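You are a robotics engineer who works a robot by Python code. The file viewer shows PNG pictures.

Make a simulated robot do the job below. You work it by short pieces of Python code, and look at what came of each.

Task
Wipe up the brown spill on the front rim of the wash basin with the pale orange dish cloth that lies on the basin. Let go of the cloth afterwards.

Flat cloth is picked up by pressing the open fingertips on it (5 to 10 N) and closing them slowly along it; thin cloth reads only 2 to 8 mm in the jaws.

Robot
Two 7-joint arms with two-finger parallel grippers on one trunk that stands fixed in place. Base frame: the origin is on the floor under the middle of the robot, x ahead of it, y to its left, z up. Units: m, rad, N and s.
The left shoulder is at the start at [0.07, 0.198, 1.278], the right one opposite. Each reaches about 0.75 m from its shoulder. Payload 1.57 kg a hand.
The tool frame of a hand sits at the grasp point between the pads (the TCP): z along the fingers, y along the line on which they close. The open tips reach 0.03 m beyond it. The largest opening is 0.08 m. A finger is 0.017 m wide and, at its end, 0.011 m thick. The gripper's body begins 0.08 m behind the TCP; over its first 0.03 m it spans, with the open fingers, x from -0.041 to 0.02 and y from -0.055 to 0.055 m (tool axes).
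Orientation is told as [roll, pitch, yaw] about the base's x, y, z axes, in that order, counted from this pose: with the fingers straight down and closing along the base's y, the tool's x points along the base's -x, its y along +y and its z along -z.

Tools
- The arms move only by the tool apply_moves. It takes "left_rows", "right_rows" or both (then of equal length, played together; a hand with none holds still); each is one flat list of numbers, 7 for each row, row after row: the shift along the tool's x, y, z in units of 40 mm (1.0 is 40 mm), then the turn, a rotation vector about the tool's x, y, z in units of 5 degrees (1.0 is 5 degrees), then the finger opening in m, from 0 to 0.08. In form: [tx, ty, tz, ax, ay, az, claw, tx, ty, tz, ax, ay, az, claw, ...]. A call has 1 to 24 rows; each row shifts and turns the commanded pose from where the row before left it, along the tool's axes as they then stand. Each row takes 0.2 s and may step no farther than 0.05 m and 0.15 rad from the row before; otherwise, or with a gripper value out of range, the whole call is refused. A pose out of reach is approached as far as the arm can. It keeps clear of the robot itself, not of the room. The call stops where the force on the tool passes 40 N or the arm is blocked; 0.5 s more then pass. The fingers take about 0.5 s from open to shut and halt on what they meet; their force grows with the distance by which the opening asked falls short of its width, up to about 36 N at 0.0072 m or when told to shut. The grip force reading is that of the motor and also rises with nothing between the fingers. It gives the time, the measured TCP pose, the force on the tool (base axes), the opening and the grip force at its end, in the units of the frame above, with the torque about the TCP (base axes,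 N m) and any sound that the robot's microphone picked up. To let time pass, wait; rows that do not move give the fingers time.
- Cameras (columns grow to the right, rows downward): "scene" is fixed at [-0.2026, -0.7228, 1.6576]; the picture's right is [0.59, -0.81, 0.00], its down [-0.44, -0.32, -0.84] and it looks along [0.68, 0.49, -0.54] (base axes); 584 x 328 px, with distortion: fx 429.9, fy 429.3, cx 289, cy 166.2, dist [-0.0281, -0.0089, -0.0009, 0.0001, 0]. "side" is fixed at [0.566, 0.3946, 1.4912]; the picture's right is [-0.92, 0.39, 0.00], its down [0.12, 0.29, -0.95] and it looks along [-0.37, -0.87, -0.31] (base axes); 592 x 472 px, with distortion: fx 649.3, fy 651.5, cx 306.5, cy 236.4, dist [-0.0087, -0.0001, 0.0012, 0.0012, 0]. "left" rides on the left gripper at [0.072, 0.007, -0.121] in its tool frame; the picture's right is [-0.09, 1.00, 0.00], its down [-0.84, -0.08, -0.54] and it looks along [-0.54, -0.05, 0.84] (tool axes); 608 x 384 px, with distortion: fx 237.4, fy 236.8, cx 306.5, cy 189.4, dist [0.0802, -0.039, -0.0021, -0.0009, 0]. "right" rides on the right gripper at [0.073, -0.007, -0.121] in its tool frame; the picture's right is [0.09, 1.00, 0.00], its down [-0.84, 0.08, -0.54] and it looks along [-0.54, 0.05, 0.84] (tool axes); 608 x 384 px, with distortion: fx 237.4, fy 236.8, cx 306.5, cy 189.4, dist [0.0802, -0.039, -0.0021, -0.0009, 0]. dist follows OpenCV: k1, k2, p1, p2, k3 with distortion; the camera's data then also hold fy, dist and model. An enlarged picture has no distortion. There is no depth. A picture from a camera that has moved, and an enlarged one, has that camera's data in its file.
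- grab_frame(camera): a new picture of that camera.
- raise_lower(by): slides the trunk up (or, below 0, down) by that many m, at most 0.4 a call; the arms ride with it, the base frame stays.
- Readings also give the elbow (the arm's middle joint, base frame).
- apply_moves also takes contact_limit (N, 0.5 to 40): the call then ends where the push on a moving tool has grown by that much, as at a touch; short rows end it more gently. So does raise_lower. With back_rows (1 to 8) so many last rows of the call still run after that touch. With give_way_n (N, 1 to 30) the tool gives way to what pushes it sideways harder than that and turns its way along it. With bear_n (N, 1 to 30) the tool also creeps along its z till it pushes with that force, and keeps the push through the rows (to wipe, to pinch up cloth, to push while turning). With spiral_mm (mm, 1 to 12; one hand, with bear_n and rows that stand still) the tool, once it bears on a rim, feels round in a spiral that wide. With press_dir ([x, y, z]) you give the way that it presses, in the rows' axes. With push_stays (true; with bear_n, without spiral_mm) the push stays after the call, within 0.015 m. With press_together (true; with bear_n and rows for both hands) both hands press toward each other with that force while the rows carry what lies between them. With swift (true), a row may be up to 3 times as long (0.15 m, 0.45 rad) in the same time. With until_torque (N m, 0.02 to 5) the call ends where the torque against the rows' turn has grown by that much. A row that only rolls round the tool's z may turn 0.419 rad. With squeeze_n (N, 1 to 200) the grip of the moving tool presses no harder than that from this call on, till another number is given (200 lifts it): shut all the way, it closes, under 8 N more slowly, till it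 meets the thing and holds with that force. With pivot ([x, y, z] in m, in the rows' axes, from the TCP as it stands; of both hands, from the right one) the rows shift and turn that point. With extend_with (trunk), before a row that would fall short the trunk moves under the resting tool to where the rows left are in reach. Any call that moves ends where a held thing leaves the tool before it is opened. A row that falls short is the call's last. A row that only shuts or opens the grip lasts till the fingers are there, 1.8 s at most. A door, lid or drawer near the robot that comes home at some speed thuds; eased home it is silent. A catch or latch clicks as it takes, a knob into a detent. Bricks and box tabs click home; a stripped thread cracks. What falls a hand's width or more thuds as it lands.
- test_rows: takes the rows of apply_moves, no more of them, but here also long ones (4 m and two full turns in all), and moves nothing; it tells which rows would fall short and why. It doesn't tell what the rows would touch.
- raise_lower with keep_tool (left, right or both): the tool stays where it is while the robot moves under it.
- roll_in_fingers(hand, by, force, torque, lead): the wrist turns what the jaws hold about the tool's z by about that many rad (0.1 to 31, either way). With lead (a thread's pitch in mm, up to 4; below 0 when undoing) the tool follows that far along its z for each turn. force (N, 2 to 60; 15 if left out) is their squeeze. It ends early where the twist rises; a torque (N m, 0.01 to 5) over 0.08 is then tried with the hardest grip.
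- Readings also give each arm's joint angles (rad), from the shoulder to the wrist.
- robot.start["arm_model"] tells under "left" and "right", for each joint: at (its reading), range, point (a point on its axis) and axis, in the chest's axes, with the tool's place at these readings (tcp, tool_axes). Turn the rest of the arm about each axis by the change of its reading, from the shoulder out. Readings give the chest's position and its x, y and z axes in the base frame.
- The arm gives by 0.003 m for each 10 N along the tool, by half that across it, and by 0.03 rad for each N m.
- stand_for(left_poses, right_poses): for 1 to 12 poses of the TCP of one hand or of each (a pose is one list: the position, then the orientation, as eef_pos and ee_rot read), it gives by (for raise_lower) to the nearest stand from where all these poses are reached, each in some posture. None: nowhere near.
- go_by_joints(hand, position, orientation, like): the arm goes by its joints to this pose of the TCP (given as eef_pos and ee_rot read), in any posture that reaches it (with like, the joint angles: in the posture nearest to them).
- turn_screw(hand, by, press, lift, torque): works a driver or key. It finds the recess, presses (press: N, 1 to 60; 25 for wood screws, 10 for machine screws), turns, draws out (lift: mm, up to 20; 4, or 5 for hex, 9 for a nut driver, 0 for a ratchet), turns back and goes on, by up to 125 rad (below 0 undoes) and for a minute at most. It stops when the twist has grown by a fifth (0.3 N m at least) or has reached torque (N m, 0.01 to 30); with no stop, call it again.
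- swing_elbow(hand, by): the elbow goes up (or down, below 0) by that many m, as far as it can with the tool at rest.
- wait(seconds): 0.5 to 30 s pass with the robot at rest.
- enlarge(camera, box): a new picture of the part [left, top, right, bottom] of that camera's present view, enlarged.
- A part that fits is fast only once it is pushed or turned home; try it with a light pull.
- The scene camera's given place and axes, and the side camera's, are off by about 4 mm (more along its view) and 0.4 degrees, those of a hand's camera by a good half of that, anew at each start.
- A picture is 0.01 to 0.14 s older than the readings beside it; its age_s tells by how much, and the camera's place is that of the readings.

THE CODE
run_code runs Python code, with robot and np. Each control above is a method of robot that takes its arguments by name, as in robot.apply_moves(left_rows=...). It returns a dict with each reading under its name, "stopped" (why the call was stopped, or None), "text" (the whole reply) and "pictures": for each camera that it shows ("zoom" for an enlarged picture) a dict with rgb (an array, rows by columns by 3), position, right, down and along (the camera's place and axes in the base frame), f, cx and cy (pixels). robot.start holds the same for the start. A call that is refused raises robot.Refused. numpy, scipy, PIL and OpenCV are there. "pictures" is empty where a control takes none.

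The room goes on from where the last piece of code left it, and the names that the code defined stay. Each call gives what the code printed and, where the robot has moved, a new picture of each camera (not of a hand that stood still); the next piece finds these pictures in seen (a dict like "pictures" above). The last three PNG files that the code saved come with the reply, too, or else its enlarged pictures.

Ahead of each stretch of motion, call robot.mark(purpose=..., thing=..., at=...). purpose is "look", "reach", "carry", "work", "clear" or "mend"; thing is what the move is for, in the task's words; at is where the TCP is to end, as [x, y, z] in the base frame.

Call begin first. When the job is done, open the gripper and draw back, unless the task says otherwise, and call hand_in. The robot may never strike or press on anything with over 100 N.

Request:
begin()

```text
The code runs in /workdir/runs/start0.
t: 0.0
left_eef_pos: [0.418, -0.0217, 1.3312]
left_ee_rot: [0.001, 0.0, 0.001]
left_wrist_force: [0.3, -1.7, -0.9]
left_torque: [-0.01, -0.02, 0.05]
left_finger_gap: 0.08
left_grasp_force: 0.1
left_joint angles: [2.087, 0.154, -1.279, 1.342, 2.03, -2.009, 1.37]
left_elbow: [0.2848, 0.2107, 1.4079]
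right_eef_pos: [0.316, -0.4357, 1.3351]
right_ee_rot: [0.003, 0.001, 0.001]
right_wrist_force: [-0.4, 0.7, 0.1]
right_torque: [-0.02, 0.01, 0.01]
right_finger_gap: 0.08
right_grasp_force: 0.1
right_joint angles: [0.349, 2.15, 0.14, 1.688, 2.227, -1.965, 0.188]
right_elbow: [0.0464, -0.4043, 1.4196]
trunk travel left (down, up): [-0.851, 0.089]
chest position: [0.0015, -0.0014, 1.279]
chest axes: [[1.0, -0.0002, -0.0011], [0.0002, 1.0, 0.0009], [0.0011, -0.0009, 1.0]]
at 0 s; pictures: scene, right, left, side
```

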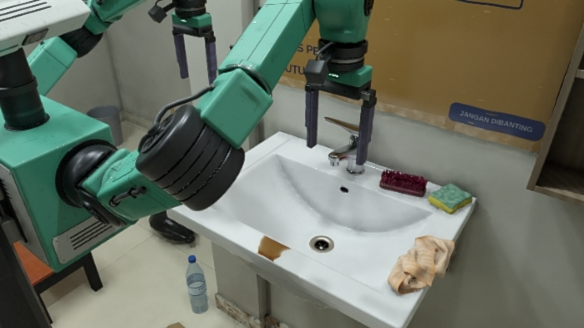

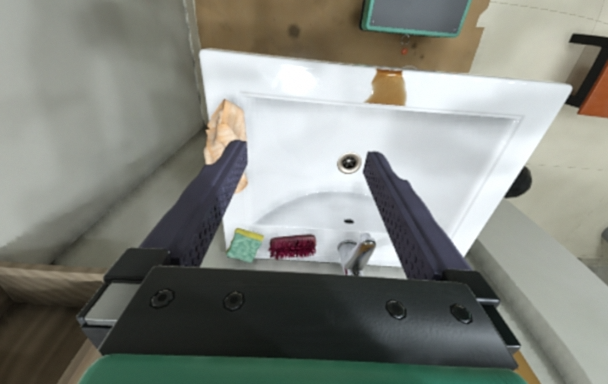

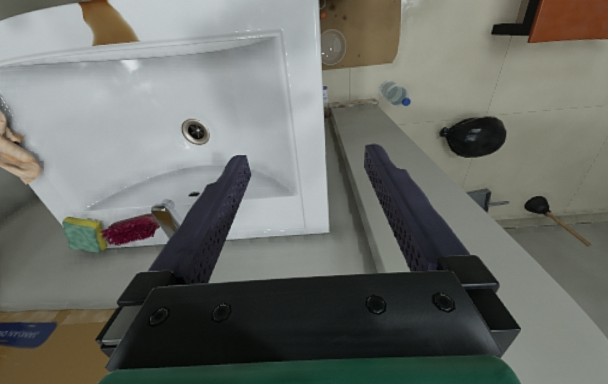

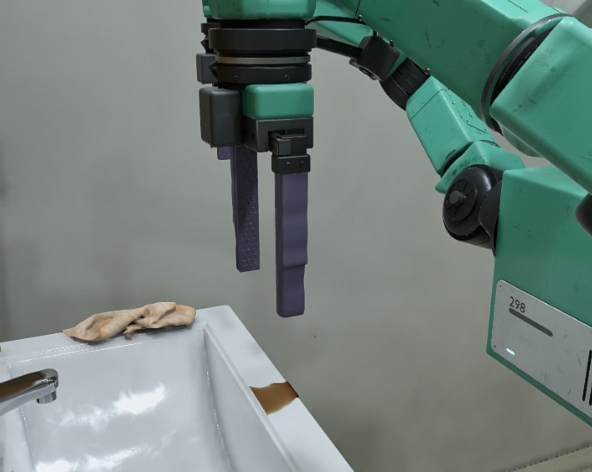

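```python
from PIL import Image
print(robot.start.keys())
for k,p in robot.start['pictures'].items():
    print(k,{a:(b if a!='rgb' else b.shape) for a,b in p.items()})
z1=robot.enlarge(camera='scene',box=[360,200,480,310])
z2=robot.enlarge(camera='scene',box=[230,210,330,285])
z3=robot.enlarge(camera='side',box=[40,270,340,450])
for z in (z1,z2,z3):
    print({a:(b if a!='rgb' else b.shape) for a,b in z['pictures']['zoom'].items()})
```

```text
dict_keys(['stopped', 'text', 't', 'left_eef_pos', 'left_ee_rot', 'left_wrist_force', 'left_torque', 'left_finger_gap', 'left_grasp_force', 'left_joint angles', 'left_elbow', 'right_eef_pos', 'right_ee_rot', 'right_wrist_force', 'right_torque', 'right_finger_gap', 'right_grasp_force', 'right_joint angles', 'right_elbow', 'trunk travel left (down, up)', 'chest position', 'chest axes', 'pictures', 'arm_model'])
scene {'position': array([-0.2026, -0.7228,  1.6576]), 'right': array([ 0.5857, -0.8106,  0.    ]), 'down': array([-0.4378, -0.3163, -0.8416]), 'along': array([ 0.6822,  0.4929, -0.5401]), 'f': 429.9, 'cx': 289.0, 'cy': 166.2, 'fy': 429.3, 'dist': array([-0.0281, -0.0089, -0.0009,  0.0001,  0.    ]), 'model': 'radial', 'age_s': 0.027, 'rgb': (328, 584, 3)}
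right {'position': array([ 0.2424, -0.4449,  1.4557]), 'right': array([-9.150e-02,  9.958e-01,  4.000e-04]), 'down': array([0.8375, 0.0768, 0.541 ]), 'along': array([ 0.5388,  0.0497, -0.841 ]), 'f': 237.4, 'cx': 306.5, 'cy': 189.4, 'fy': 236.8, 'dist': array([ 0.0802, -0.039 , -0.0021, -0.0009,  0.    ]), 'model': 'radial', 'age_s': 0.039, 'rgb': (384, 608, 3)}
left {'position': array([ 0.3438, -0.0156,  1.4551]), 'right': array([9.290e-02, 9.957e-01, 5.000e-04]), 'down': array([ 0.8367, -0.0784,  0.542 ]), 'along': array([ 0.5397, -0.05  , -0.8403]), 'f': 237.4, 'cx': 306.5, 'cy': 189.4, 'fy': 236.8, 'dist': array([ 0.0802, -0.039 , -0.0021, -0.0009,  0.    ]), 'model': 'radial', 'age_s': 0.041, 'rgb': (384, 608, 3)}
side {'position': array([0.566 , 0.3946, 1.4912]), 'right': array([-0.9211,  0.3894,  0.    ]), 'down': array([ 0.1219,  0.2883, -0.9498]), 'along': array([-0.3698, -0.8748, -0.313 ]), 'f': 649.3, 'cx': 306.5, 'cy': 236.4, 'fy': 651.5, 'dist': array([-0.0087, -0.0001,  0.0012,  0.0012,  0.    ]), 'model': 'radial', 'age_s': 0.022, 'rgb': (472, 592, 3)}
{'position': array([-0.2026, -0.7228,  1.6576]), 'right': array([ 0.5857, -0.8106,  0.    ]), 'down': array([-0.4378, -0.3163, -0.8416]), 'along': array([ 0.6822,  0.4929, -0.5401]), 'f': 1258.8, 'cx': -94.6, 'cy': -99.3, 'age_s': 0.027, 'rgb': (327, 584, 3)}
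{'position': array([-0.2026, -0.7228,  1.6576]), 'right': array([ 0.5857, -0.8106,  0.    ]), 'down': array([-0.4378, -0.3163, -0.8416]), 'along': array([ 0.6822,  0.4929, -0.5401]), 'f': 1863.7, 'cx': 331.0, 'cy': -190.4, 'age_s': 0.027, 'rgb': (327, 584, 3)}
{'position': array([0.566 , 0.3946, 1.4912]), 'right': array([-0.9211,  0.3894,  0.    ]), 'down': array([ 0.1219,  0.2883, -0.9498]), 'along': array([-0.3698, -0.8748, -0.313 ]), 'f': 1277.5, 'cx': 526.1, 'cy': -4.7, 'age_s': 0.022, 'rgb': (476, 592, 3)}
at 0 s; pictures: 002_zoom.png, 003_zoom.png, 004_zoom.png
```

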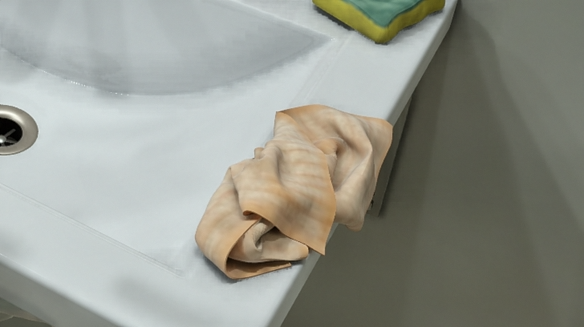

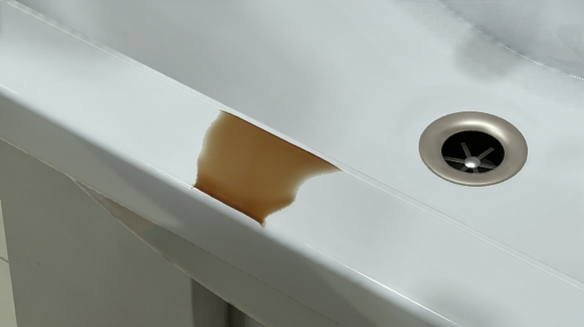

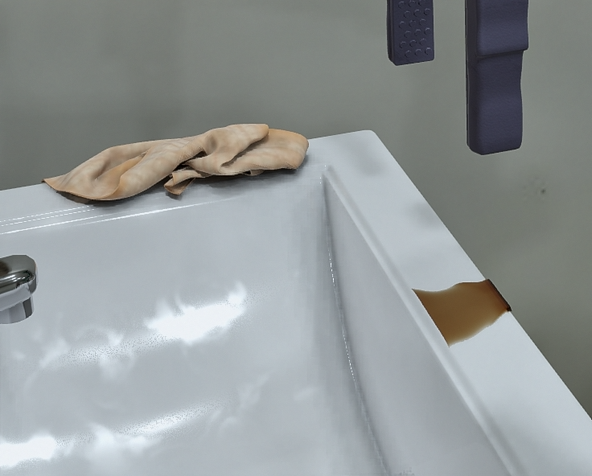

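```python
import cv2
from scipy.spatial.transform import Rotation as Rot
P0=robot.start['pictures']
def ray(p,u,v):
    fy=p.get('fy',p['f'])
    K=np.array([[p['f'],0,p['cx']],[0,fy,p['cy']],[0,0,1.]])
    d=np.array(p.get('dist',np.zeros(5)),float)
    xy=cv2.undistortPoints(np.array([[[u,v]]],float),K,d)[0,0]
    r=xy[0]*np.array(p['right'])+xy[1]*np.array(p['down'])+np.array(p['along'])
    return np.array(p['position']),r/np.linalg.norm(r)
def tri(*obs):
    A=np.zeros((3,3));b=np.zeros(3);R=[]
    for p,u,v in obs:
        o,r=ray(p,u,v);M=np.eye(3)-np.outer(r,r);A+=M;b+=M@o;R.append((o,M))
    x=np.linalg.solve(A,b)
    return x.round(4),[round(float(np.linalg.norm(M@(x-o))),4) for o,M in R]
def onz(p,u,v,z):
    o,r=ray(p,u,v);return (o+r*(z-o[2])/r[2]).round(4)
def proj(p,X):
    X=np.atleast_2d(np.array(X,float))-p['position']
    C=np.stack([X@p['right'],X@p['down'],X@p['along']],1)
    fy=p.get('fy',p['f'])
    K=np.array([[p['f'],0,p['cx']],[0,fy,p['cy']],[0,0,1.]])
    return cv2.projectPoints(C,np.zeros(3),np.zeros(3),K,np.array(p.get('dist',np.zeros(5)),float))[0][:,0]
Z1,Z2,Z3=[z['pictures']['zoom'] for z in (z1,z2,z3)]
print('spill inner right',tri((Z2,341,171),(Z3,413,289)))
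print('spill inner left',tri((Z2,220,110),(Z3,448,346)))
print('spill outer left',tri((Z2,193,186),(Z3,511,309)))
print('spill outer right',tri((Z2,264,226),(Z3,489,279)))
z4=robot.enlarge(camera='right',box=[180,40,300,200]);Z4=z4['pictures']['zoom']
z5=robot.enlarge(camera='right',box=[340,50,440,120]);Z5=z5['pictures']['zoom']
z6=robot.enlarge(camera='side',box=[55,280,245,360]);Z6=z6['pictures']['zoom']
```

```text
spill inner right (array([ 0.3376, -0.3401,  1.027 ]), [0.0016, 0.0016])
spill inner left (array([ 0.338 , -0.266 ,  1.0271]), [0.0023, 0.0023])
spill outer left (array([ 0.2864, -0.2897,  1.0282]), [0.0011, 0.0011])
spill outer right (array([ 0.2858, -0.3324,  1.0274]), [0.0008, 0.0008])
at 0 s; pictures: 005_zoom.png, 006_zoom.png, 007_zoom.png
```

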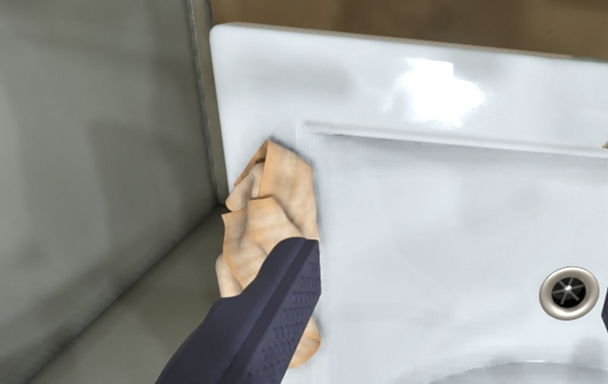

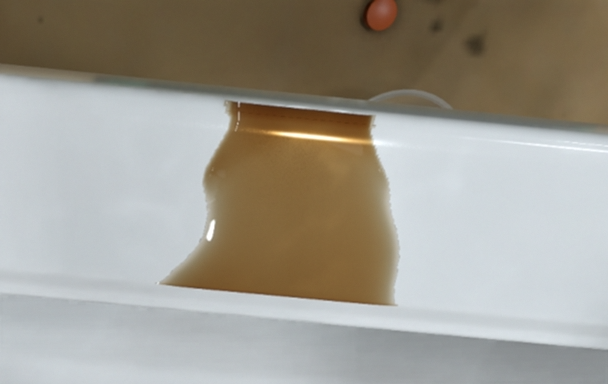

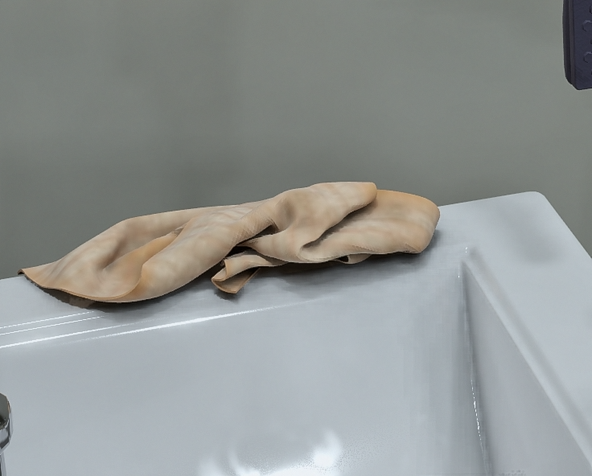

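```python
print('spill',tri((Z2,341,171),(Z3,413,289),(Z5,160,284)),tri((Z2,220,110),(Z3,448,346),(Z5,396,305)))
print(tri((Z2,193,186),(Z3,511,309),(Z5,375,115)),tri((Z2,264,226),(Z3,489,279),(Z5,225,100)))
def ortho(p,z,x0,x1,y0,y1,s=1500,grid=0.05):
    W=int((y1-y0)*s);H=int((x1-x0)*s)
    ys=y1-np.arange(W)/s; xs=x1-np.arange(H)/s
    X,Y=np.meshgrid(xs,ys,indexing='ij')
    uv=proj(p,np.stack([X.ravel(),Y.ravel(),np.full(X.size,z)],1)).astype(np.float32)
    im=cv2.remap(np.ascontiguousarray(p['rgb']),uv[:,0].reshape(H,W),uv[:,1].reshape(H,W),cv2.INTER_CUBIC)
    for x in np.arange(np.ceil(x0/grid)*grid,x1,grid):
        r=int((x1-x)*s);cv2.line(im,(0,r),(W,r),(255,0,0),1);cv2.putText(im,'%.2f'%x,(0,r-2),0,0.4,(255,0,0))
    for y in np.arange(np.ceil(y0/grid)*grid,y1,grid):
        c=int((y1-y)*s);cv2.line(im,(c,0),(c,H),(255,0,0),1);cv2.putText(im,'%.2f'%y,(c+2,12),0,0.4,(255,0,0))
    return im
ims=[ortho(p,1.028,0.24,0.72,-0.70,-0.0,s=900) for p in (P0['scene'],P0['right'])]
Image.fromarray(np.hstack(ims)).save('o1.png')
ims=[ortho(p,1.045,0.28,0.6,-0.70,-0.48,s=1800) for p in (Z1,Z4,Z6)]
Image.fromarray(np.hstack(ims)).save('o2.png')
```

```text
spill (array([ 0.3354, -0.3399,  1.0271]), [0.0002, 0.0037, 0.0039]) (array([ 0.3354, -0.2656,  1.0275]), [0.0001, 0.0047, 0.0046])
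(array([ 0.2836, -0.2894,  1.0289]), [0.0012, 0.0039, 0.0049]) (array([ 0.2832, -0.3325,  1.0278]), [0.0012, 0.0032, 0.0041])
at 0 s; pictures: o1.png, o2.png
```

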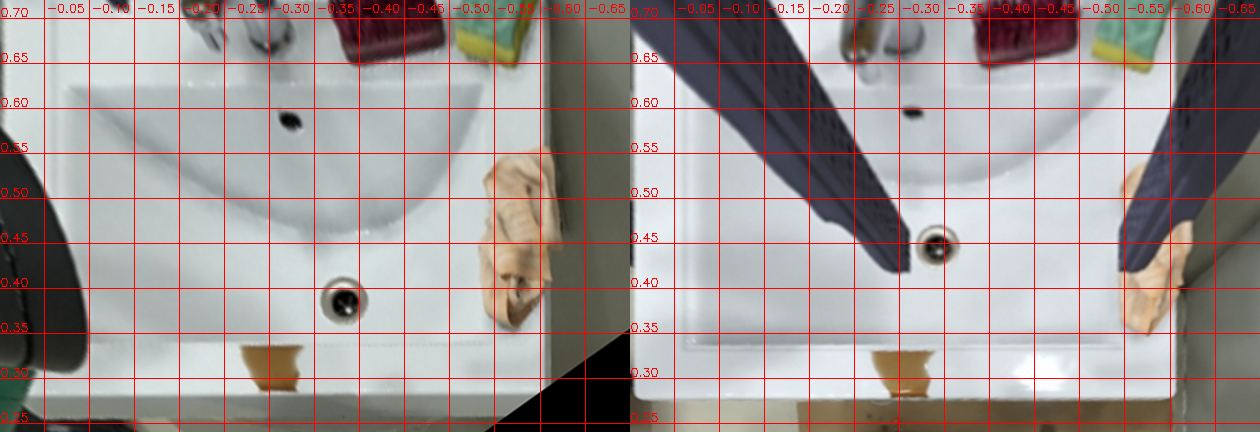

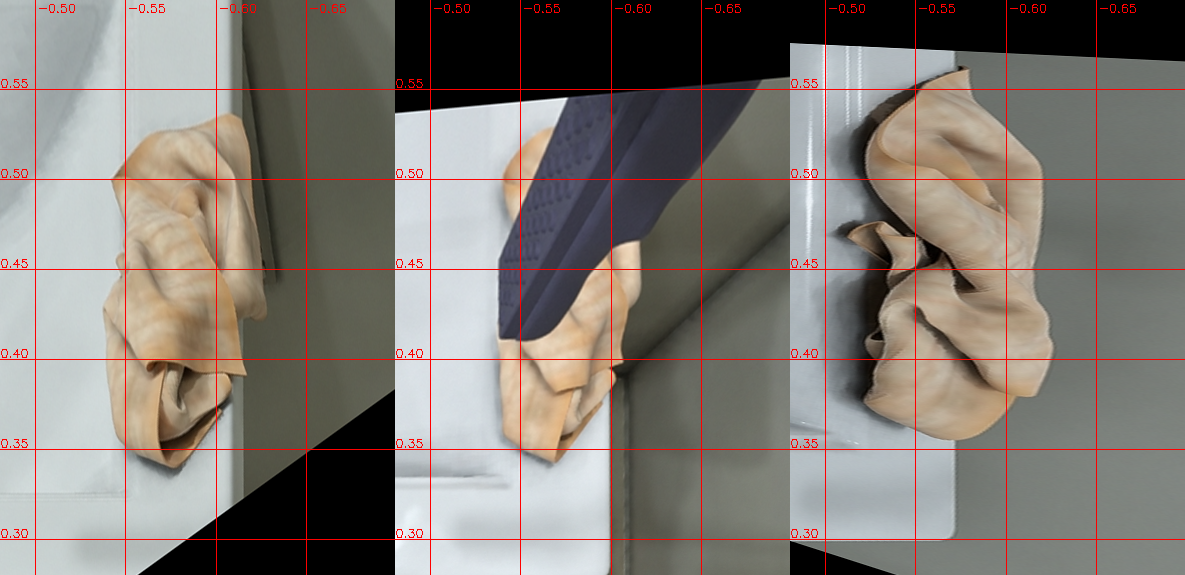

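```python
am=robot.start['arm_model']['right'];print(am)
R0=np.diag([-1.,1,-1])
def Rof(rpy): return Rot.from_euler('xyz',rpy).as_matrix()@R0
def rows_to(p,R,way):
    rows=[];p=np.array(p,float)
    for q,Q,g in way:
        q=np.array(q,float)
        d=R.T@(q-p)/0.04; a=Rot.from_matrix(R.T@Q).as_rotvec()/np.radians(5)
        rows+= [float(v) for v in (*d,*a,g)]
        p,R=q,Q
    return rows
st=robot.start
p0=np.array(st['right_eef_pos']);Rs=Rof(st['right_ee_rot'])
for yaw in (np.pi/2,-np.pi/2,0):
    Q=Rof([0,0,yaw])
    way=[([0.445,-0.572,1.15],Q,0.08),([0.445,-0.572,1.06],Q,0.08),([0.445,-0.572,1.17],Q,0.0),([0.31,-0.40,1.15],Q,0.0),([0.31,-0.39,1.06],Q,0.0),([0.31,-0.3,1.06],Q,0.0),([0.31,-0.22,1.06],Q,0.0),([0.295,-0.22,1.06],Q,0.0),([0.295,-0.4,1.06],Q,0.0)]
    print(yaw,robot.test_rows(right_rows=rows_to(p0,Rs,way))['text'])
print('wall',onz(P0['right'],198,60,0),onz(P0['right'],192,10,0))
print('cab',tri((P0['scene'],527,188),(P0['right'],100,275)))
```

```text
{'at': [0.34959, 2.15007, 0.1391, 1.68738, 2.22721, -1.96594, 0.18867], 'range': [[-1.15192, 2.96706], [-0.40143, 2.56563], [-2.56563, 2.56563], [0.03491, 2.51327], [-2.86234, 2.86234], [-2.00713, 2.00713], [-3.00197, 3.00197]], 'point': [[0.0685, -0.1324, -0.0012], [0.0685, -0.1973, -0.0011], [0.0544, -0.26, 0.0375], [0.0463, -0.4041, 0.14], [0.1267, -0.4112, 0.1909], [0.3131, -0.434, 0.2658], [0.3132, -0.4341, 0.2108]], 'axis': [[0.0, -1.0, 0.0009], [-0.9392, -0.0003, -0.3435], [-0.1881, -0.8364, 0.5149], [-0.4148, 0.5428, 0.7302], [0.9061, 0.173, 0.3861], [0.1872, -0.9823, 0.0008], [0.0014, -0.0005, -1.0]], 'slides': [False, False, False, False, False, False, False], 'tcp': [0.3134, -0.4341, 0.0558], 'tool_axes': [[-1.0, 0.0003, -0.0014], [0.0003, 1.0, -0.0005], [0.0014, -0.0005, -1.0]]}
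1.5707963267948966 right hand would fall short: row 6, 7, 8, 9 (row 6: joint 2, 4 at its end (1 is at the shoulder); short by 0.012 m and 0.0 rad; another posture of the arm reaches the last pose; with extend_with the robot looks for a place from which the rows are in reach)
-1.5707963267948966 right hand would fall short: row 6, 7, 8, 9 (row 6: joint 2, 4 at its end (1 is at the shoulder); short by 0.012 m and 0.0 rad; another posture of the arm reaches the last pose; with extend_with the robot looks for a place from which the rows are in reach)
0 right hand would fall short: row 6, 7, 8, 9 (row 6: joint 2, 4 at its end (1 is at the shoulder); short by 0.012 m and 0.0 rad; another posture of the arm reaches the last pose; with extend_with the robot looks for a place from which the rows are in reach)
wall [ 0.419 -1.002  0.   ] [ 0.211  -0.9952  0.    ]
cab (array([ 0.5529, -0.7061,  1.2215]), [0.0091, 0.0091])
at 0 s; pictures: scene, side
```

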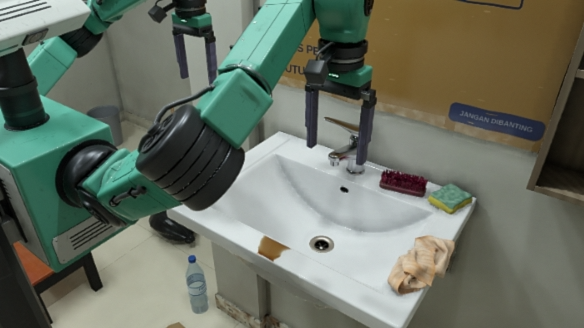

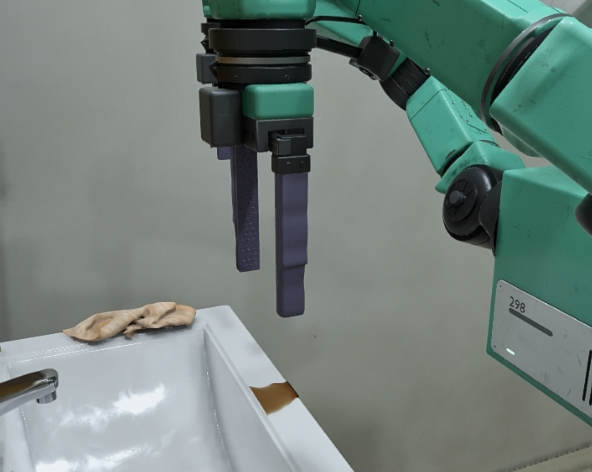

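```python
for yaw in (np.pi/2,-np.pi/2):
  for ymax in (-0.25,-0.22,-0.19):
    poses=[[0.445,-0.572,1.06,0,0,yaw],[0.445,-0.572,1.17,0,0,yaw],[0.31,-0.40,1.15,0,0,yaw],[0.31,-0.39,1.06,0,0,yaw],[0.31,ymax,1.06,0,0,yaw],[0.295,ymax,1.06,0,0,yaw],[0.295,ymax,1.15,0,0,yaw],[0.295,-0.4,1.06,0,0,yaw]]
    r=robot.stand_for(right_poses=poses);print(yaw,ymax,r['text'])
from scipy.optimize import least_squares
def fk(q):
    R=np.eye(3);t=np.zeros(3);pts=[]
    for i in range(7):
        a=np.array(am['axis'][i]);a/=np.linalg.norm(a);pt=np.array(am['point'][i])
        pts.append(R@pt+t)
        Ri=Rot.from_rotvec(a*(q[i]-am['at'][i])).as_matrix()
        t=R@(pt-Ri@pt)+t;R=R@Ri
    return R@np.array(am['tcp'])+t,R@np.array(am['tool_axes']).T,pts
for q4 in (2.0,2.2,2.3,2.4,2.46,2.513):
    q=list(am['at']);q[3]=q4;_,_,pts=fk(q);print(q4,np.linalg.norm(pts[5]-pts[1]))
```

```text
1.5707963267948966 -0.25 by: None
1.5707963267948966 -0.22 by: None
1.5707963267948966 -0.19 by: None
-1.5707963267948966 -0.25 by: None
-1.5707963267948966 -0.22 by: None
-1.5707963267948966 -0.19 by: None
2.0 0.37576689816090386
2.2 0.33475732748313847
2.3 0.3130587638573447
2.4 0.29065326539563296
2.46 0.2769014707242948
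2.513 0.2645787717630896
at 0 s; pictures: scene, side
```

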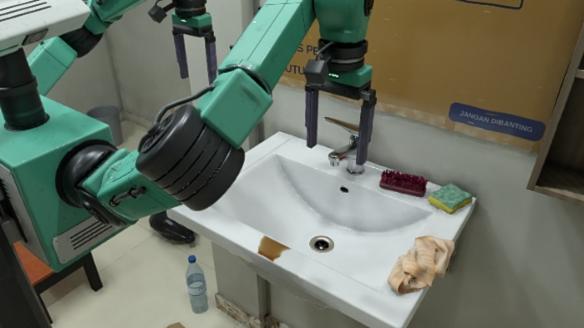

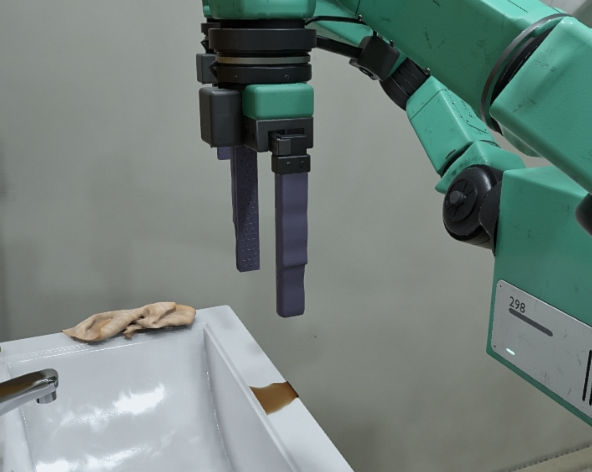

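```python
def RT(yaw,ax,ay):
    # ax: wrist leans toward +x ; ay: wrist leans toward -y  (deg)
    return (Rot.from_euler('x',ay,degrees=True)*Rot.from_euler('y',ax,degrees=True)*Rot.from_euler('z',yaw,degrees=True)).as_matrix()@R0
def rpy(R): return Rot.from_matrix(R@R0.T).as_euler('xyz')
print(RT(0,10,0)[:,2],RT(0,0,10)[:,2])
for yaw in (90,-90,0):
  for ax,ay in ((10,0),(15,0),(20,0),(0,20),(0,30),(10,20)):
    Q=RT(yaw,0,0);W=RT(yaw,ax,ay)
    way=[([0.445,-0.572,1.15],Q,0.08),([0.445,-0.572,1.06],Q,0.08),([0.445,-0.572,1.17],Q,0.0),([0.31,-0.40,1.15],W,0.0),([0.32,-0.39,1.06],W,0.0),([0.32,-0.3,1.06],W,0.0),([0.32,-0.26,1.06],W,0.0),([0.32,-0.23,1.06],W,0.0),([0.30,-0.23,1.06],W,0.0),([0.30,-0.4,1.06],W,0.0)]
    print(yaw,ax,ay,robot.test_rows(right_rows=rows_to(p0,Rs,way))['text'])
for pz in ([0.31,-0.3,1.06],[0.31,-0.25,1.06],[0.295,-0.25,1.06],[0.32,-0.23,1.06]):
    print(pz,robot.stand_for(right_poses=[pz+[0,0,1.57]])['text'])
```

```text
[-0.17364818  0.         -0.98480775] [ 0.          0.17364818 -0.98480775]
90 10 0 every row is in reach
90 15 0 every row is in reach
90 20 0 every row is in reach
90 0 20 every row is in reach
90 0 30 every row is in reach
90 10 20 every row is in reach
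-90 10 0 every row is in reach
-90 15 0 every row is in reach
-90 20 0 every row is in reach
-90 0 20 every row is in reach
-90 0 30 every row is in reach
-90 10 20 every row is in reach
0 10 0 every row is in reach
0 15 0 every row is in reach
0 20 0 every row is in reach
0 0 20 every row is in reach
0 0 30 every row is in reach
0 10 20 every row is in reach
[0.31, -0.3, 1.06] by: 0.0
[0.31, -0.25, 1.06] by: 0.0
[0.295, -0.25, 1.06] by: 0.0
[0.32, -0.23, 1.06] by: 0.0
at 0 s; pictures: scene, side
```

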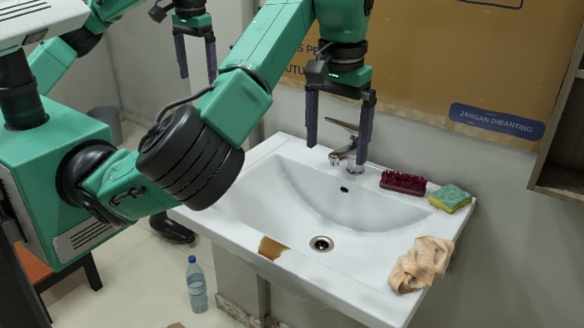

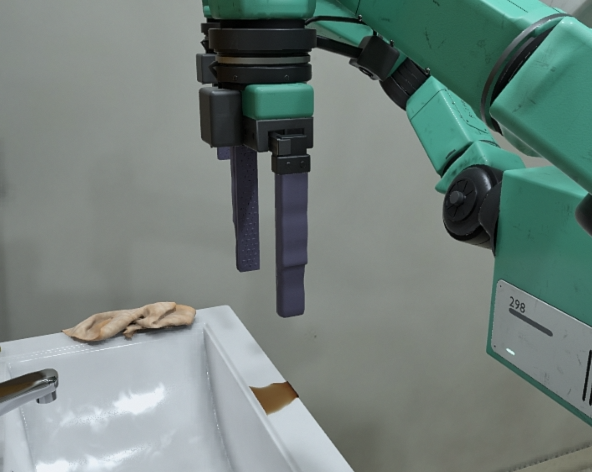

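```python
from scipy.spatial.transform import Slerp
from scipy.interpolate import CubicSpline
cur={'p':p0.copy(),'R':Rs.copy()}
def upd(r):
    cur['p']=np.array(r['right_eef_pos']);cur['R']=Rof(r['right_ee_rot']);cur['r']=r
    print('stopped',r['stopped'],'t',r['t'],'pos',r['right_eef_pos'],'rot',r['right_ee_rot'],'F',r['right_wrist_force'],'T',r['right_torque'],'gap',r['right_finger_gap'],'gf',r['right_grasp_force'],'q',r['right_joint angles'],'elbow',r['right_elbow'],'chest',r.get('chest position'))
def bez(pts,s):
    P=[np.array(p,float) for p in pts]
    while len(P)>1:P=[a*(1-s)+b*s for a,b in zip(P[:-1],P[1:])]
    return P[0]
def ease(t): return 0.5*t+0.5*(3*t*t-2*t**3)
def path(ctrl,Q,n,g,g0=None,r0=0,r1=1):
    sl=Slerp([0,1],Rot.from_matrix([cur['R'],Q]));way=[]
    for i in range(1,n+1):
        s=ease(i/n)
        way.append((bez([cur['p']]+list(ctrl),s),sl(np.clip((s-r0)/(r1-r0),0,1)).as_matrix(),g if g0 is None else g0+(g-g0)*s))
    return way
def go(way,**kw):
    r=robot.apply_moves(right_rows=rows_to(cur['p'],cur['R'],way),**kw);upd(r);return r
Qg=RT(-90,0,0)
way=path([[0.43,-0.56,1.27],[0.44,-0.573,1.135]],Qg,15,0.08)
print(robot.test_rows(right_rows=rows_to(cur['p'],cur['R'],way))['text'])
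robot.mark(purpose='reach',thing='pale orange dish cloth',at=[0.44,-0.573,1.066])
r=go(way)
```

```text
every row is in reach
stopped None t 3.5 pos [0.4409, -0.5741, 1.134] rot [-0.001, -0.005, -1.569] F [-0.1, -0.2, 0.5] T [-0.03, 0.01, -0.02] gap 0.08 gf 0.0 q [-0.824, 2.255, 0.25, 0.85, 2.361, -1.415, 1.161] elbow [0.2075, -0.3863, 1.3673] chest [0.002, -0.0015, 1.2787]
at 4 s; pictures: scene, right, side
```

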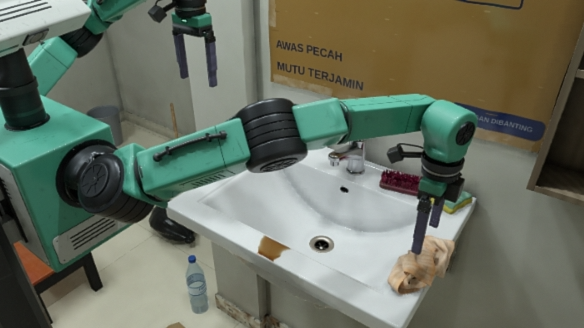

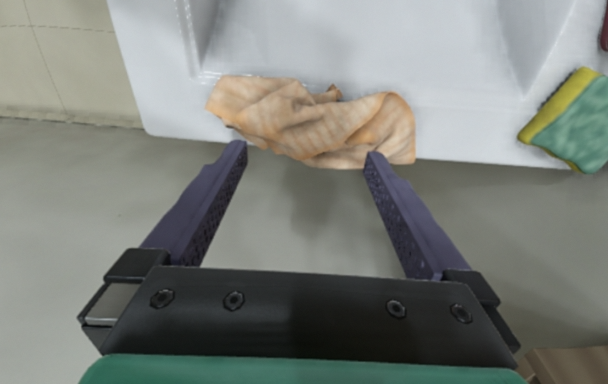

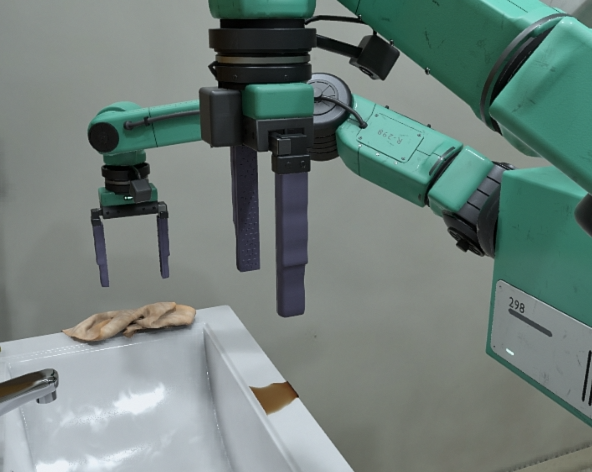

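```python
z=robot.enlarge(camera='right',box=[170,40,450,200])['pictures']['zoom'];Zc=z
a=ortho(z,1.028,0.28,0.6,-0.66,-0.48,s=1800);b=ortho(z,1.045,0.28,0.6,-0.66,-0.48,s=1800)
Image.fromarray(np.hstack([a,b])).save('o1.png')
im=z['rgb'].copy()
for x in (0.395,0.486):
  for zz,c in ((1.03,(255,0,0)),(1.05,(0,0,255))):
    pts=proj(z,[[x+dx,-0.574+dy,zz] for dx,dy in ((-.0055,-.0085),(.0055,-.0085),(.0055,.0085),(-.0055,.0085))]).astype(np.int32)
    cv2.polylines(im,[pts],True,c,1)
Image.fromarray(im).resize((1216,768)).save('o2.png')
```

```text
at 4 s; pictures: o1.png, o2.png
```

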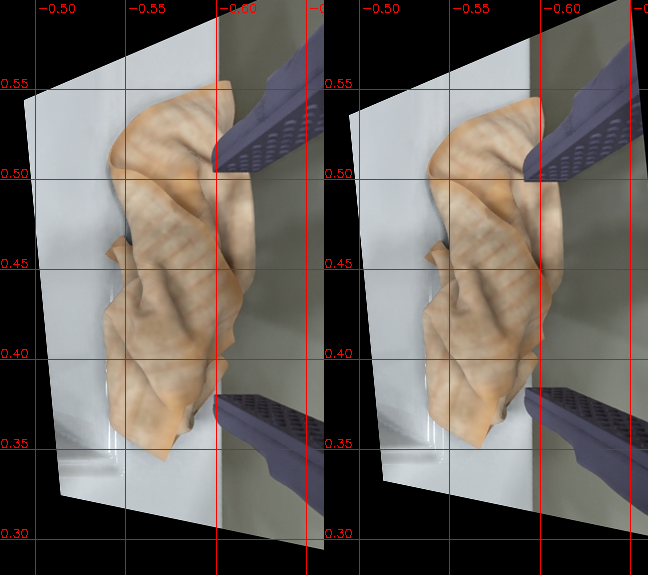

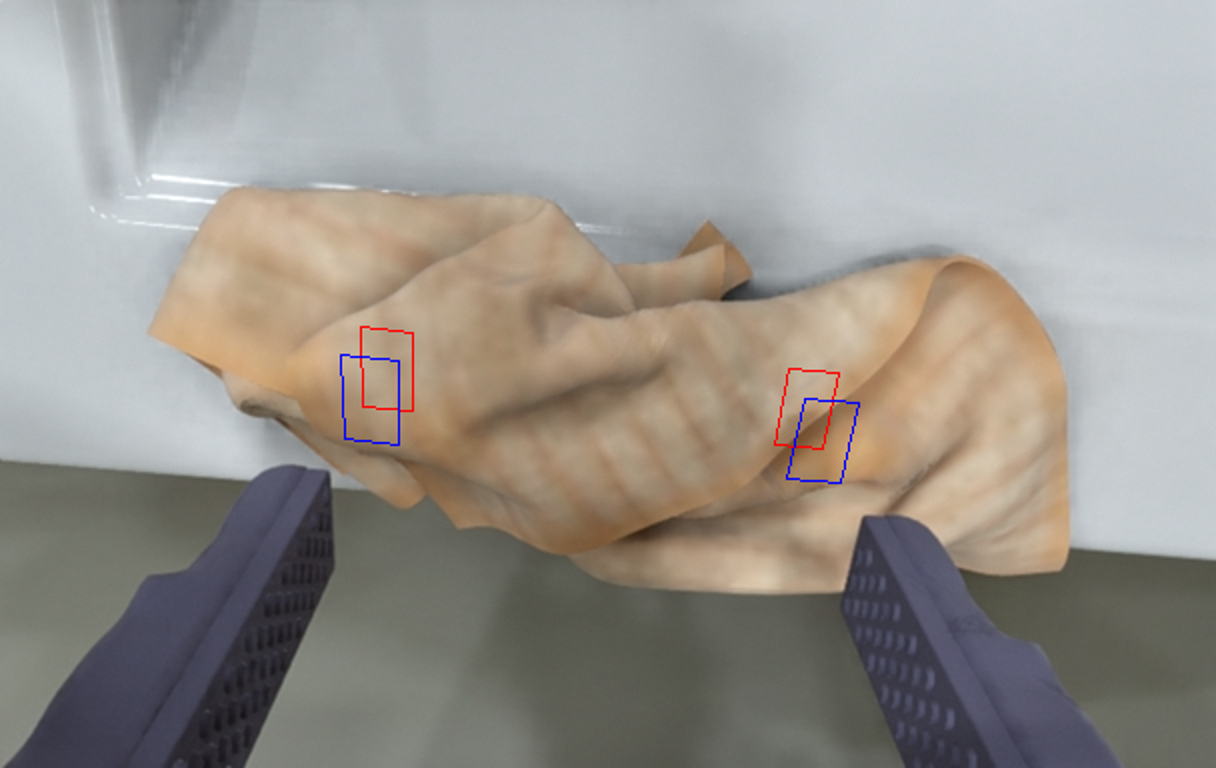

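```python
robot.mark(purpose='reach',thing='pale orange dish cloth',at=[0.444,-0.572,1.066])
r=go(path([[0.444,-0.572,1.095]],Qg,3,0.08))
r=go(path([[0.444,-0.572,1.058]],Qg,8,0.08),contact_limit=5)
print(r['text'])
z=robot.enlarge(camera='side',box=[55,250,245,360])
z=robot.enlarge(camera='scene',box=[360,200,480,310])
```

```text
stopped None t 5.2 pos [0.4428, -0.5719, 1.0943] rot [0.005, 0.001, -1.57] F [-0.4, 0.4, -0.1] T [0.0, 0.07, -0.01] gap 0.08 gf 0.0 q [-0.881, 2.222, 0.26, 0.908, 2.354, -1.314, 1.18] elbow [0.2071, -0.3931, 1.3561] chest [0.002, -0.0016, 1.2787]
stopped stopped in row 8 (right hand): the force on the tool changed by as much as was asked; the commanded pose now lies on the row's line, as far along as the tool got t 7.5 pos [0.4425, -0.5705, 1.0657] rot [-0.003, 0.003, -1.576] F [-0.2, -0.2, 2.4] T [-0.04, 0.12, 0.0] gap 0.08 gf 0.0 q [-0.972, 2.211, 0.298, 0.901, 2.356, -1.262, 1.189] elbow [0.2134, -0.3943, 1.3445] chest [0.0018, -0.0012, 1.2786]
t: 7.5
left_eef_pos: [0.417, -0.0216, 1.332]
left_ee_rot: [0.001, 0.002, 0.001]
left_wrist_force: [-0.8, 0.0, 0.2]
left_torque: [0.01, 0.02, 0.03]
left_finger_gap: 0.08
left_grasp_force: 0.1
left_joint angles: [2.087, 0.154, -1.278, 1.342, 2.032, -2.012, 1.372]
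left_elbow: [0.2848, 0.2107, 1.4079]
right_eef_pos: [0.4425, -0.5705, 1.0657]
right_ee_rot: [-0.003, 0.003, -1.576]
right_wrist_force: [-0.2, -0.2, 2.4]
right_torque: [-0.04, 0.12, 0.0]
right_finger_gap: 0.08
right_grasp_force: 0.0
right_joint angles: [-0.972, 2.211, 0.298, 0.901, 2.356, -1.262, 1.189]
right_elbow: [0.2134, -0.3943, 1.3445]
right joints allow a turn about the tool's z of: [1.92, -4.189]
trunk travel left (down, up): [-0.851, 0.089]
chest position: [0.0018, -0.0012, 1.2786]
chest axes: [[1.0, 0.0, -0.0014], [0.0, 1.0, 0.0006], [0.0014, -0.0006, 1.0]]
stopped in row 8 (right hand): the force on the tool changed by as much as was asked; the commanded pose now lies on the row's line, as far along as the tool got
at 8 s; pictures: scene, right, side, 048_zoom.png, 049_zoom.png
```

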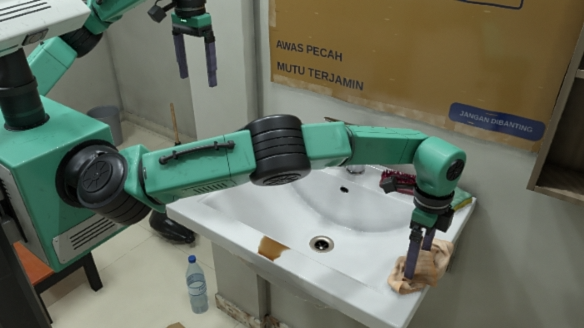

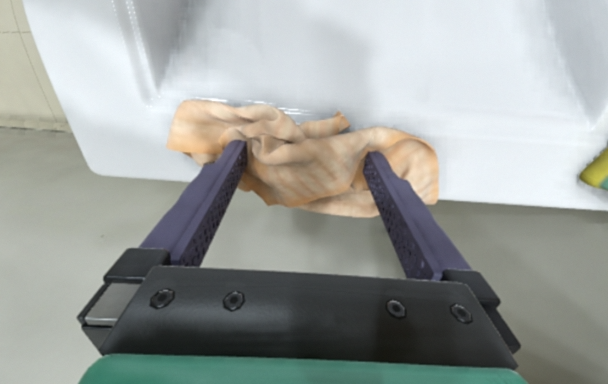

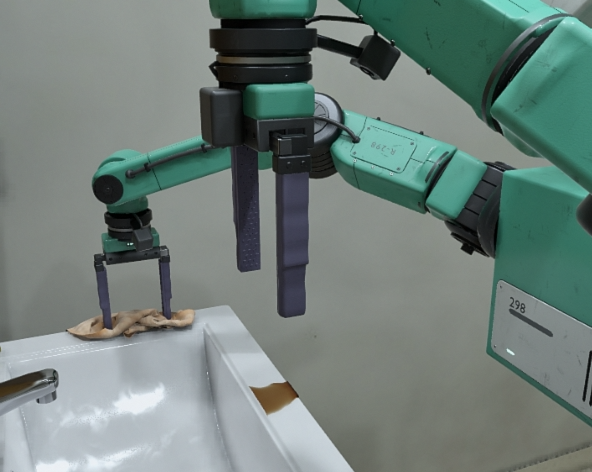

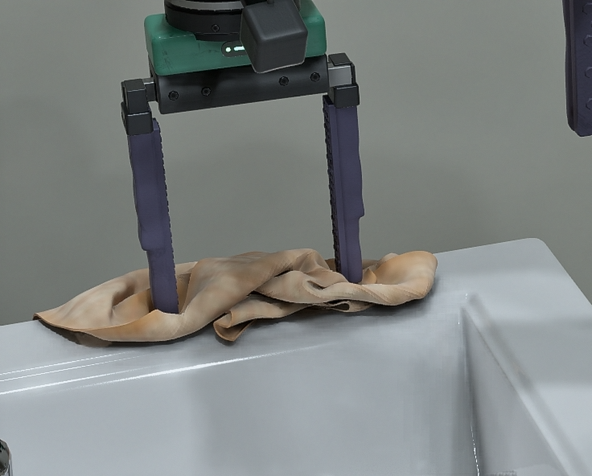

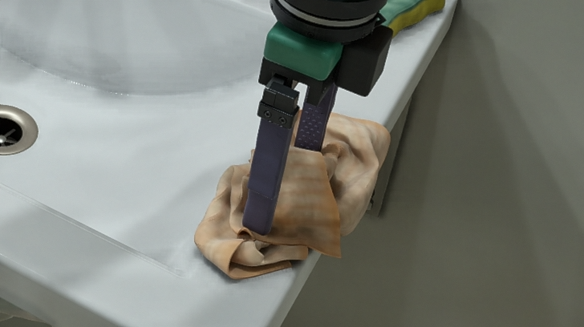

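```python
robot.mark(purpose='reach',thing='pale orange dish cloth',at=[0.4425,-0.5705,1.064])
gs=[0.08,0.08]+list(np.linspace(0.072,0,10))+[0,0]
rows=[]
for g in gs: rows+=[0,0,0,0,0,0,float(g)]
r=robot.apply_moves(right_rows=rows,bear_n=6);upd(r)
z=robot.enlarge(camera='side',box=[55,250,245,360])
z=robot.enlarge(camera='scene',box=[360,200,480,310])
```

```text
stopped None t 12.4 pos [0.4433, -0.5702, 1.0663] rot [-0.003, 0.004, -1.578] F [-0.1, 0.1, 7.6] T [0.0, 0.05, -0.01] gap 0.0089 gf 35.7 q [-0.976, 2.211, 0.307, 0.895, 2.353, -1.267, 1.19] elbow [0.2134, -0.3943, 1.3445] chest [0.001, -0.0004, 1.2778]
at 12 s; pictures: scene, right, side, 052_zoom.png, 053_zoom.png
```

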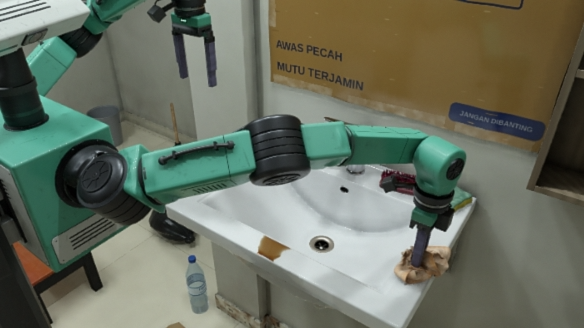

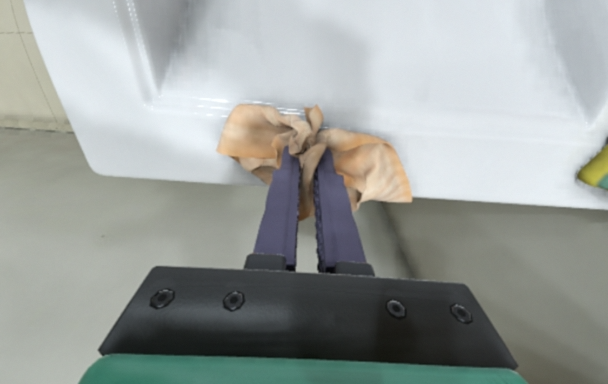

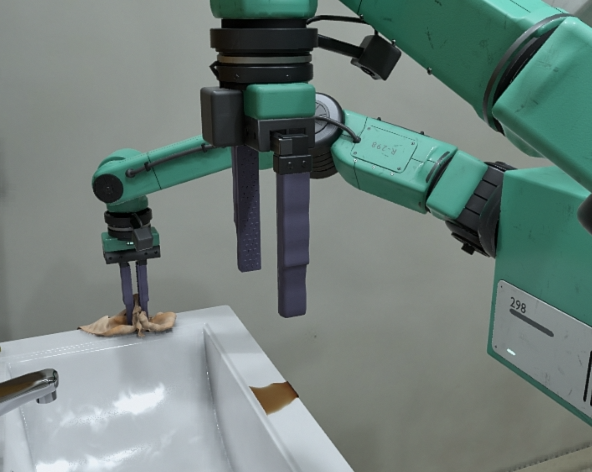

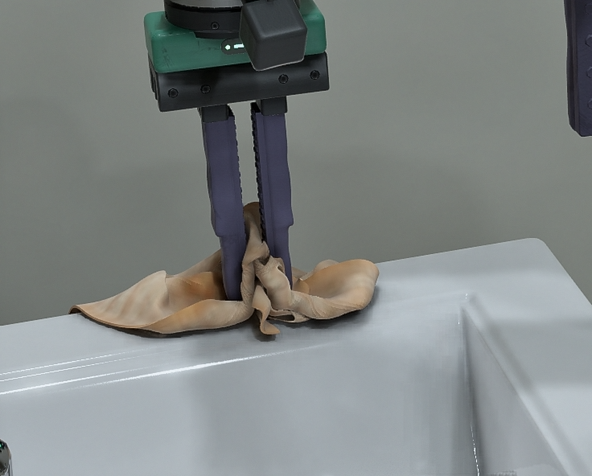

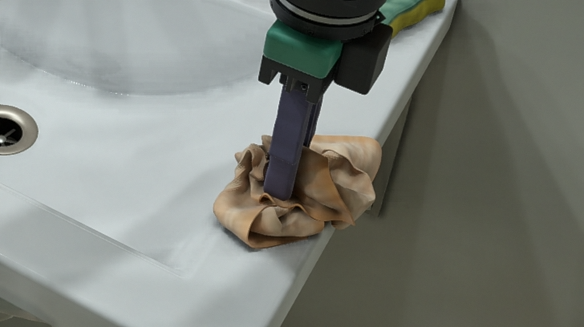

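```python
def tcp(tip,W): return np.array(tip,float)-0.03*W[:,2]
for ax,ay in ((0,15),(0,20),(0,25),(3,15),(3,20),(3,25),(5,10),(5,15),(5,20),(7,10),(7,15),(8,5),(10,0)):
    W=RT(-90,ax,ay)
    tips=[[0.315,-0.41,1.10],[0.32,-0.39,1.036],[0.32,-0.3,1.036],[0.32,-0.22,1.036],[0.297,-0.22,1.036],[0.297,-0.26,1.036],[0.297,-0.3,1.036],[0.297,-0.39,1.036]]
    way=[([0.43,-0.56,1.14],Qg,0.0)]+[(tcp(t,W),W,0.0) for t in tips]
    print(ax,ay,robot.test_rows(right_rows=rows_to(cur['p'],cur['R'],way))['text'][:150])
```

```text
0 15 right hand would fall short: row 6 (row 6: joint 2, 4 at its end (1 is at the shoulder); short by 0.014 m and 0.0 rad; another posture of the arm reac
0 20 every row is in reach
0 25 every row is in reach
3 15 every row is in reach
3 20 every row is in reach
3 25 every row is in reach
5 10 right hand would fall short: row 6 (row 6: joint 2, 4 at its end (1 is at the shoulder); short by 0.004 m and 0.0 rad; another posture of the arm reac
5 15 every row is in reach
5 20 every row is in reach
7 10 every row is in reach
7 15 every row is in reach
8 5 every row is in reach
10 0 every row is in reach
at 12 s; pictures: scene, side
```

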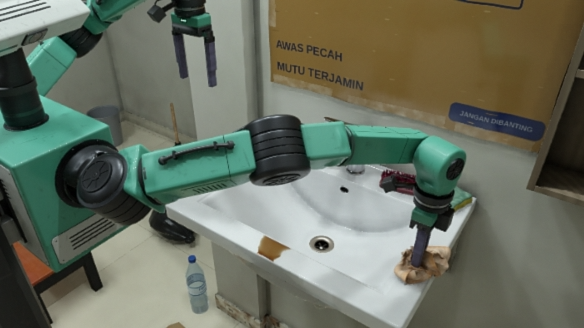

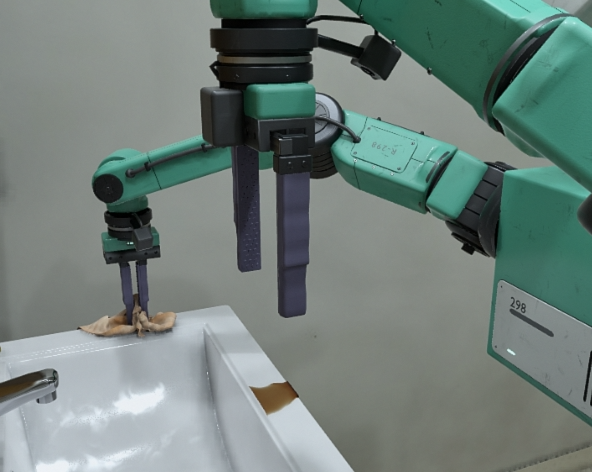

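```python
W=RT(-90,4,17)
end=tcp([0.314,-0.40,1.085],W)
way=path([[0.443,-0.57,1.19],[0.33,-0.47,1.19],end],W,14,0.0,r0=0.15,r1=0.95)
print(robot.test_rows(right_rows=rows_to(cur['p'],cur['R'],way))['text'])
robot.mark(purpose='carry',thing='pale orange dish cloth',at=[float(v) for v in tcp([0.314,-0.385,1.037],W)])
r=go(way)
z=robot.enlarge(camera='side',box=[170,280,340,430])
z=robot.enlarge(camera='scene',box=[240,190,370,300])
```

```text
every row is in reach
stopped None t 15.6 pos [0.3145, -0.4095, 1.1106] rot [-0.072, 0.296, -1.57] F [-0.5, -0.6, -0.8] T [0.01, -0.05, 0.01] gap 0.008 gf 35.8 q [0.204, 2.244, -0.478, 1.969, 2.456, -1.241, 1.487] elbow [0.0637, -0.4019, 1.424] chest [0.0014, -0.0006, 1.2794]
at 16 s; pictures: scene, right, side, 071_zoom.png, 072_zoom.png
```

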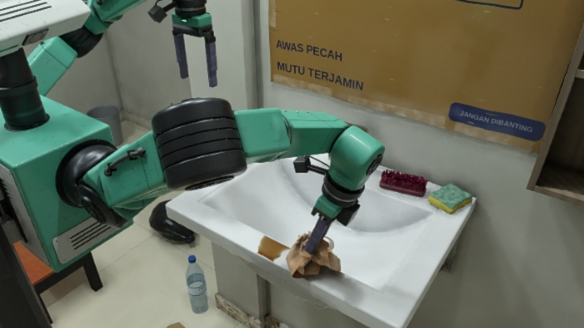

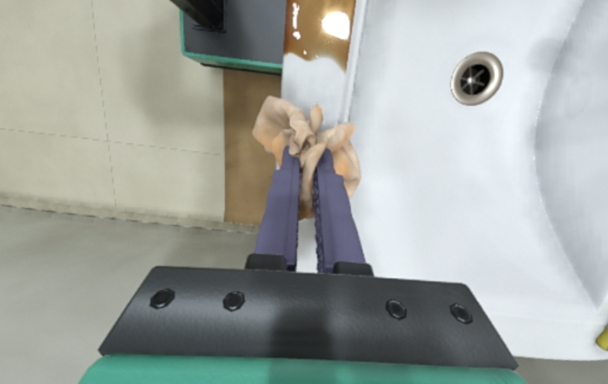

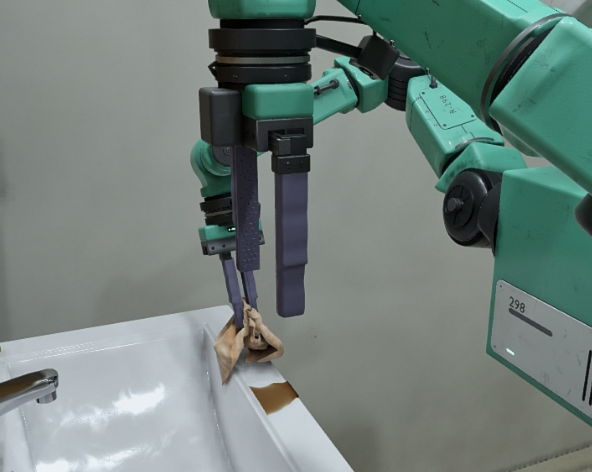

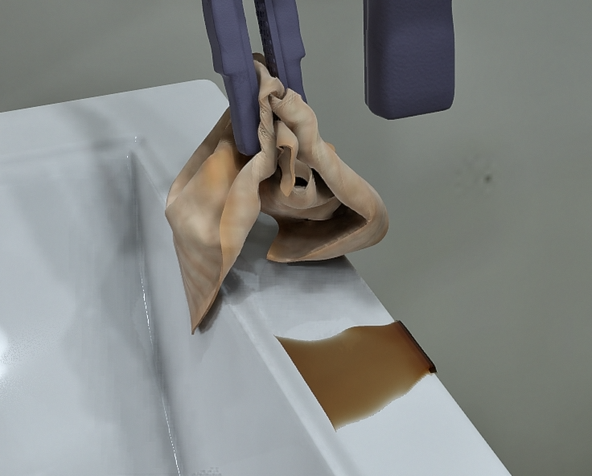

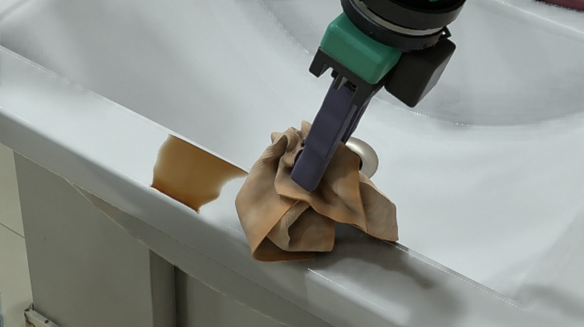

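```python
p=seen['right'];print(onz(p,283,53,1.028),onz(p,346,71,1.028),onz(p,287,2,1.028),onz(p,354,2,1.028))
r=go(path([tcp([0.311,-0.385,1.030],W)],W,10,0.0),contact_limit=4)
print('tip',cur['p']+0.03*cur['R'][:,2])
z=robot.enlarge(camera='side',box=[170,300,340,440])
z=robot.enlarge(camera='scene',box=[240,200,370,300])
```

```text
[ 0.2824 -0.3254  1.028 ] [ 0.3355 -0.3331  1.028 ] [ 0.2829 -0.2911  1.028 ] [ 0.3339 -0.2864  1.028 ]
stopped stopped in row 9 (right hand): the force on the tool changed by as much as was asked; the commanded pose now lies on the row's line, as far along as the tool got t 18.6 pos [0.3143, -0.3965, 1.0695] rot [-0.07, 0.297, -1.57] F [0.4, -0.8, 2.8] T [0.01, -0.01, 0.0] gap 0.008 gf 35.3 q [0.147, 2.19, -0.503, 2.028, 2.384, -1.121, 1.527] elbow [0.0753, -0.4063, 1.4138] chest [0.0015, -0.0005, 1.2794]
tip [ 0.31219474 -0.38774359  1.04088369]
at 19 s; pictures: scene, right, side, 075_zoom.png, 076_zoom.png
```

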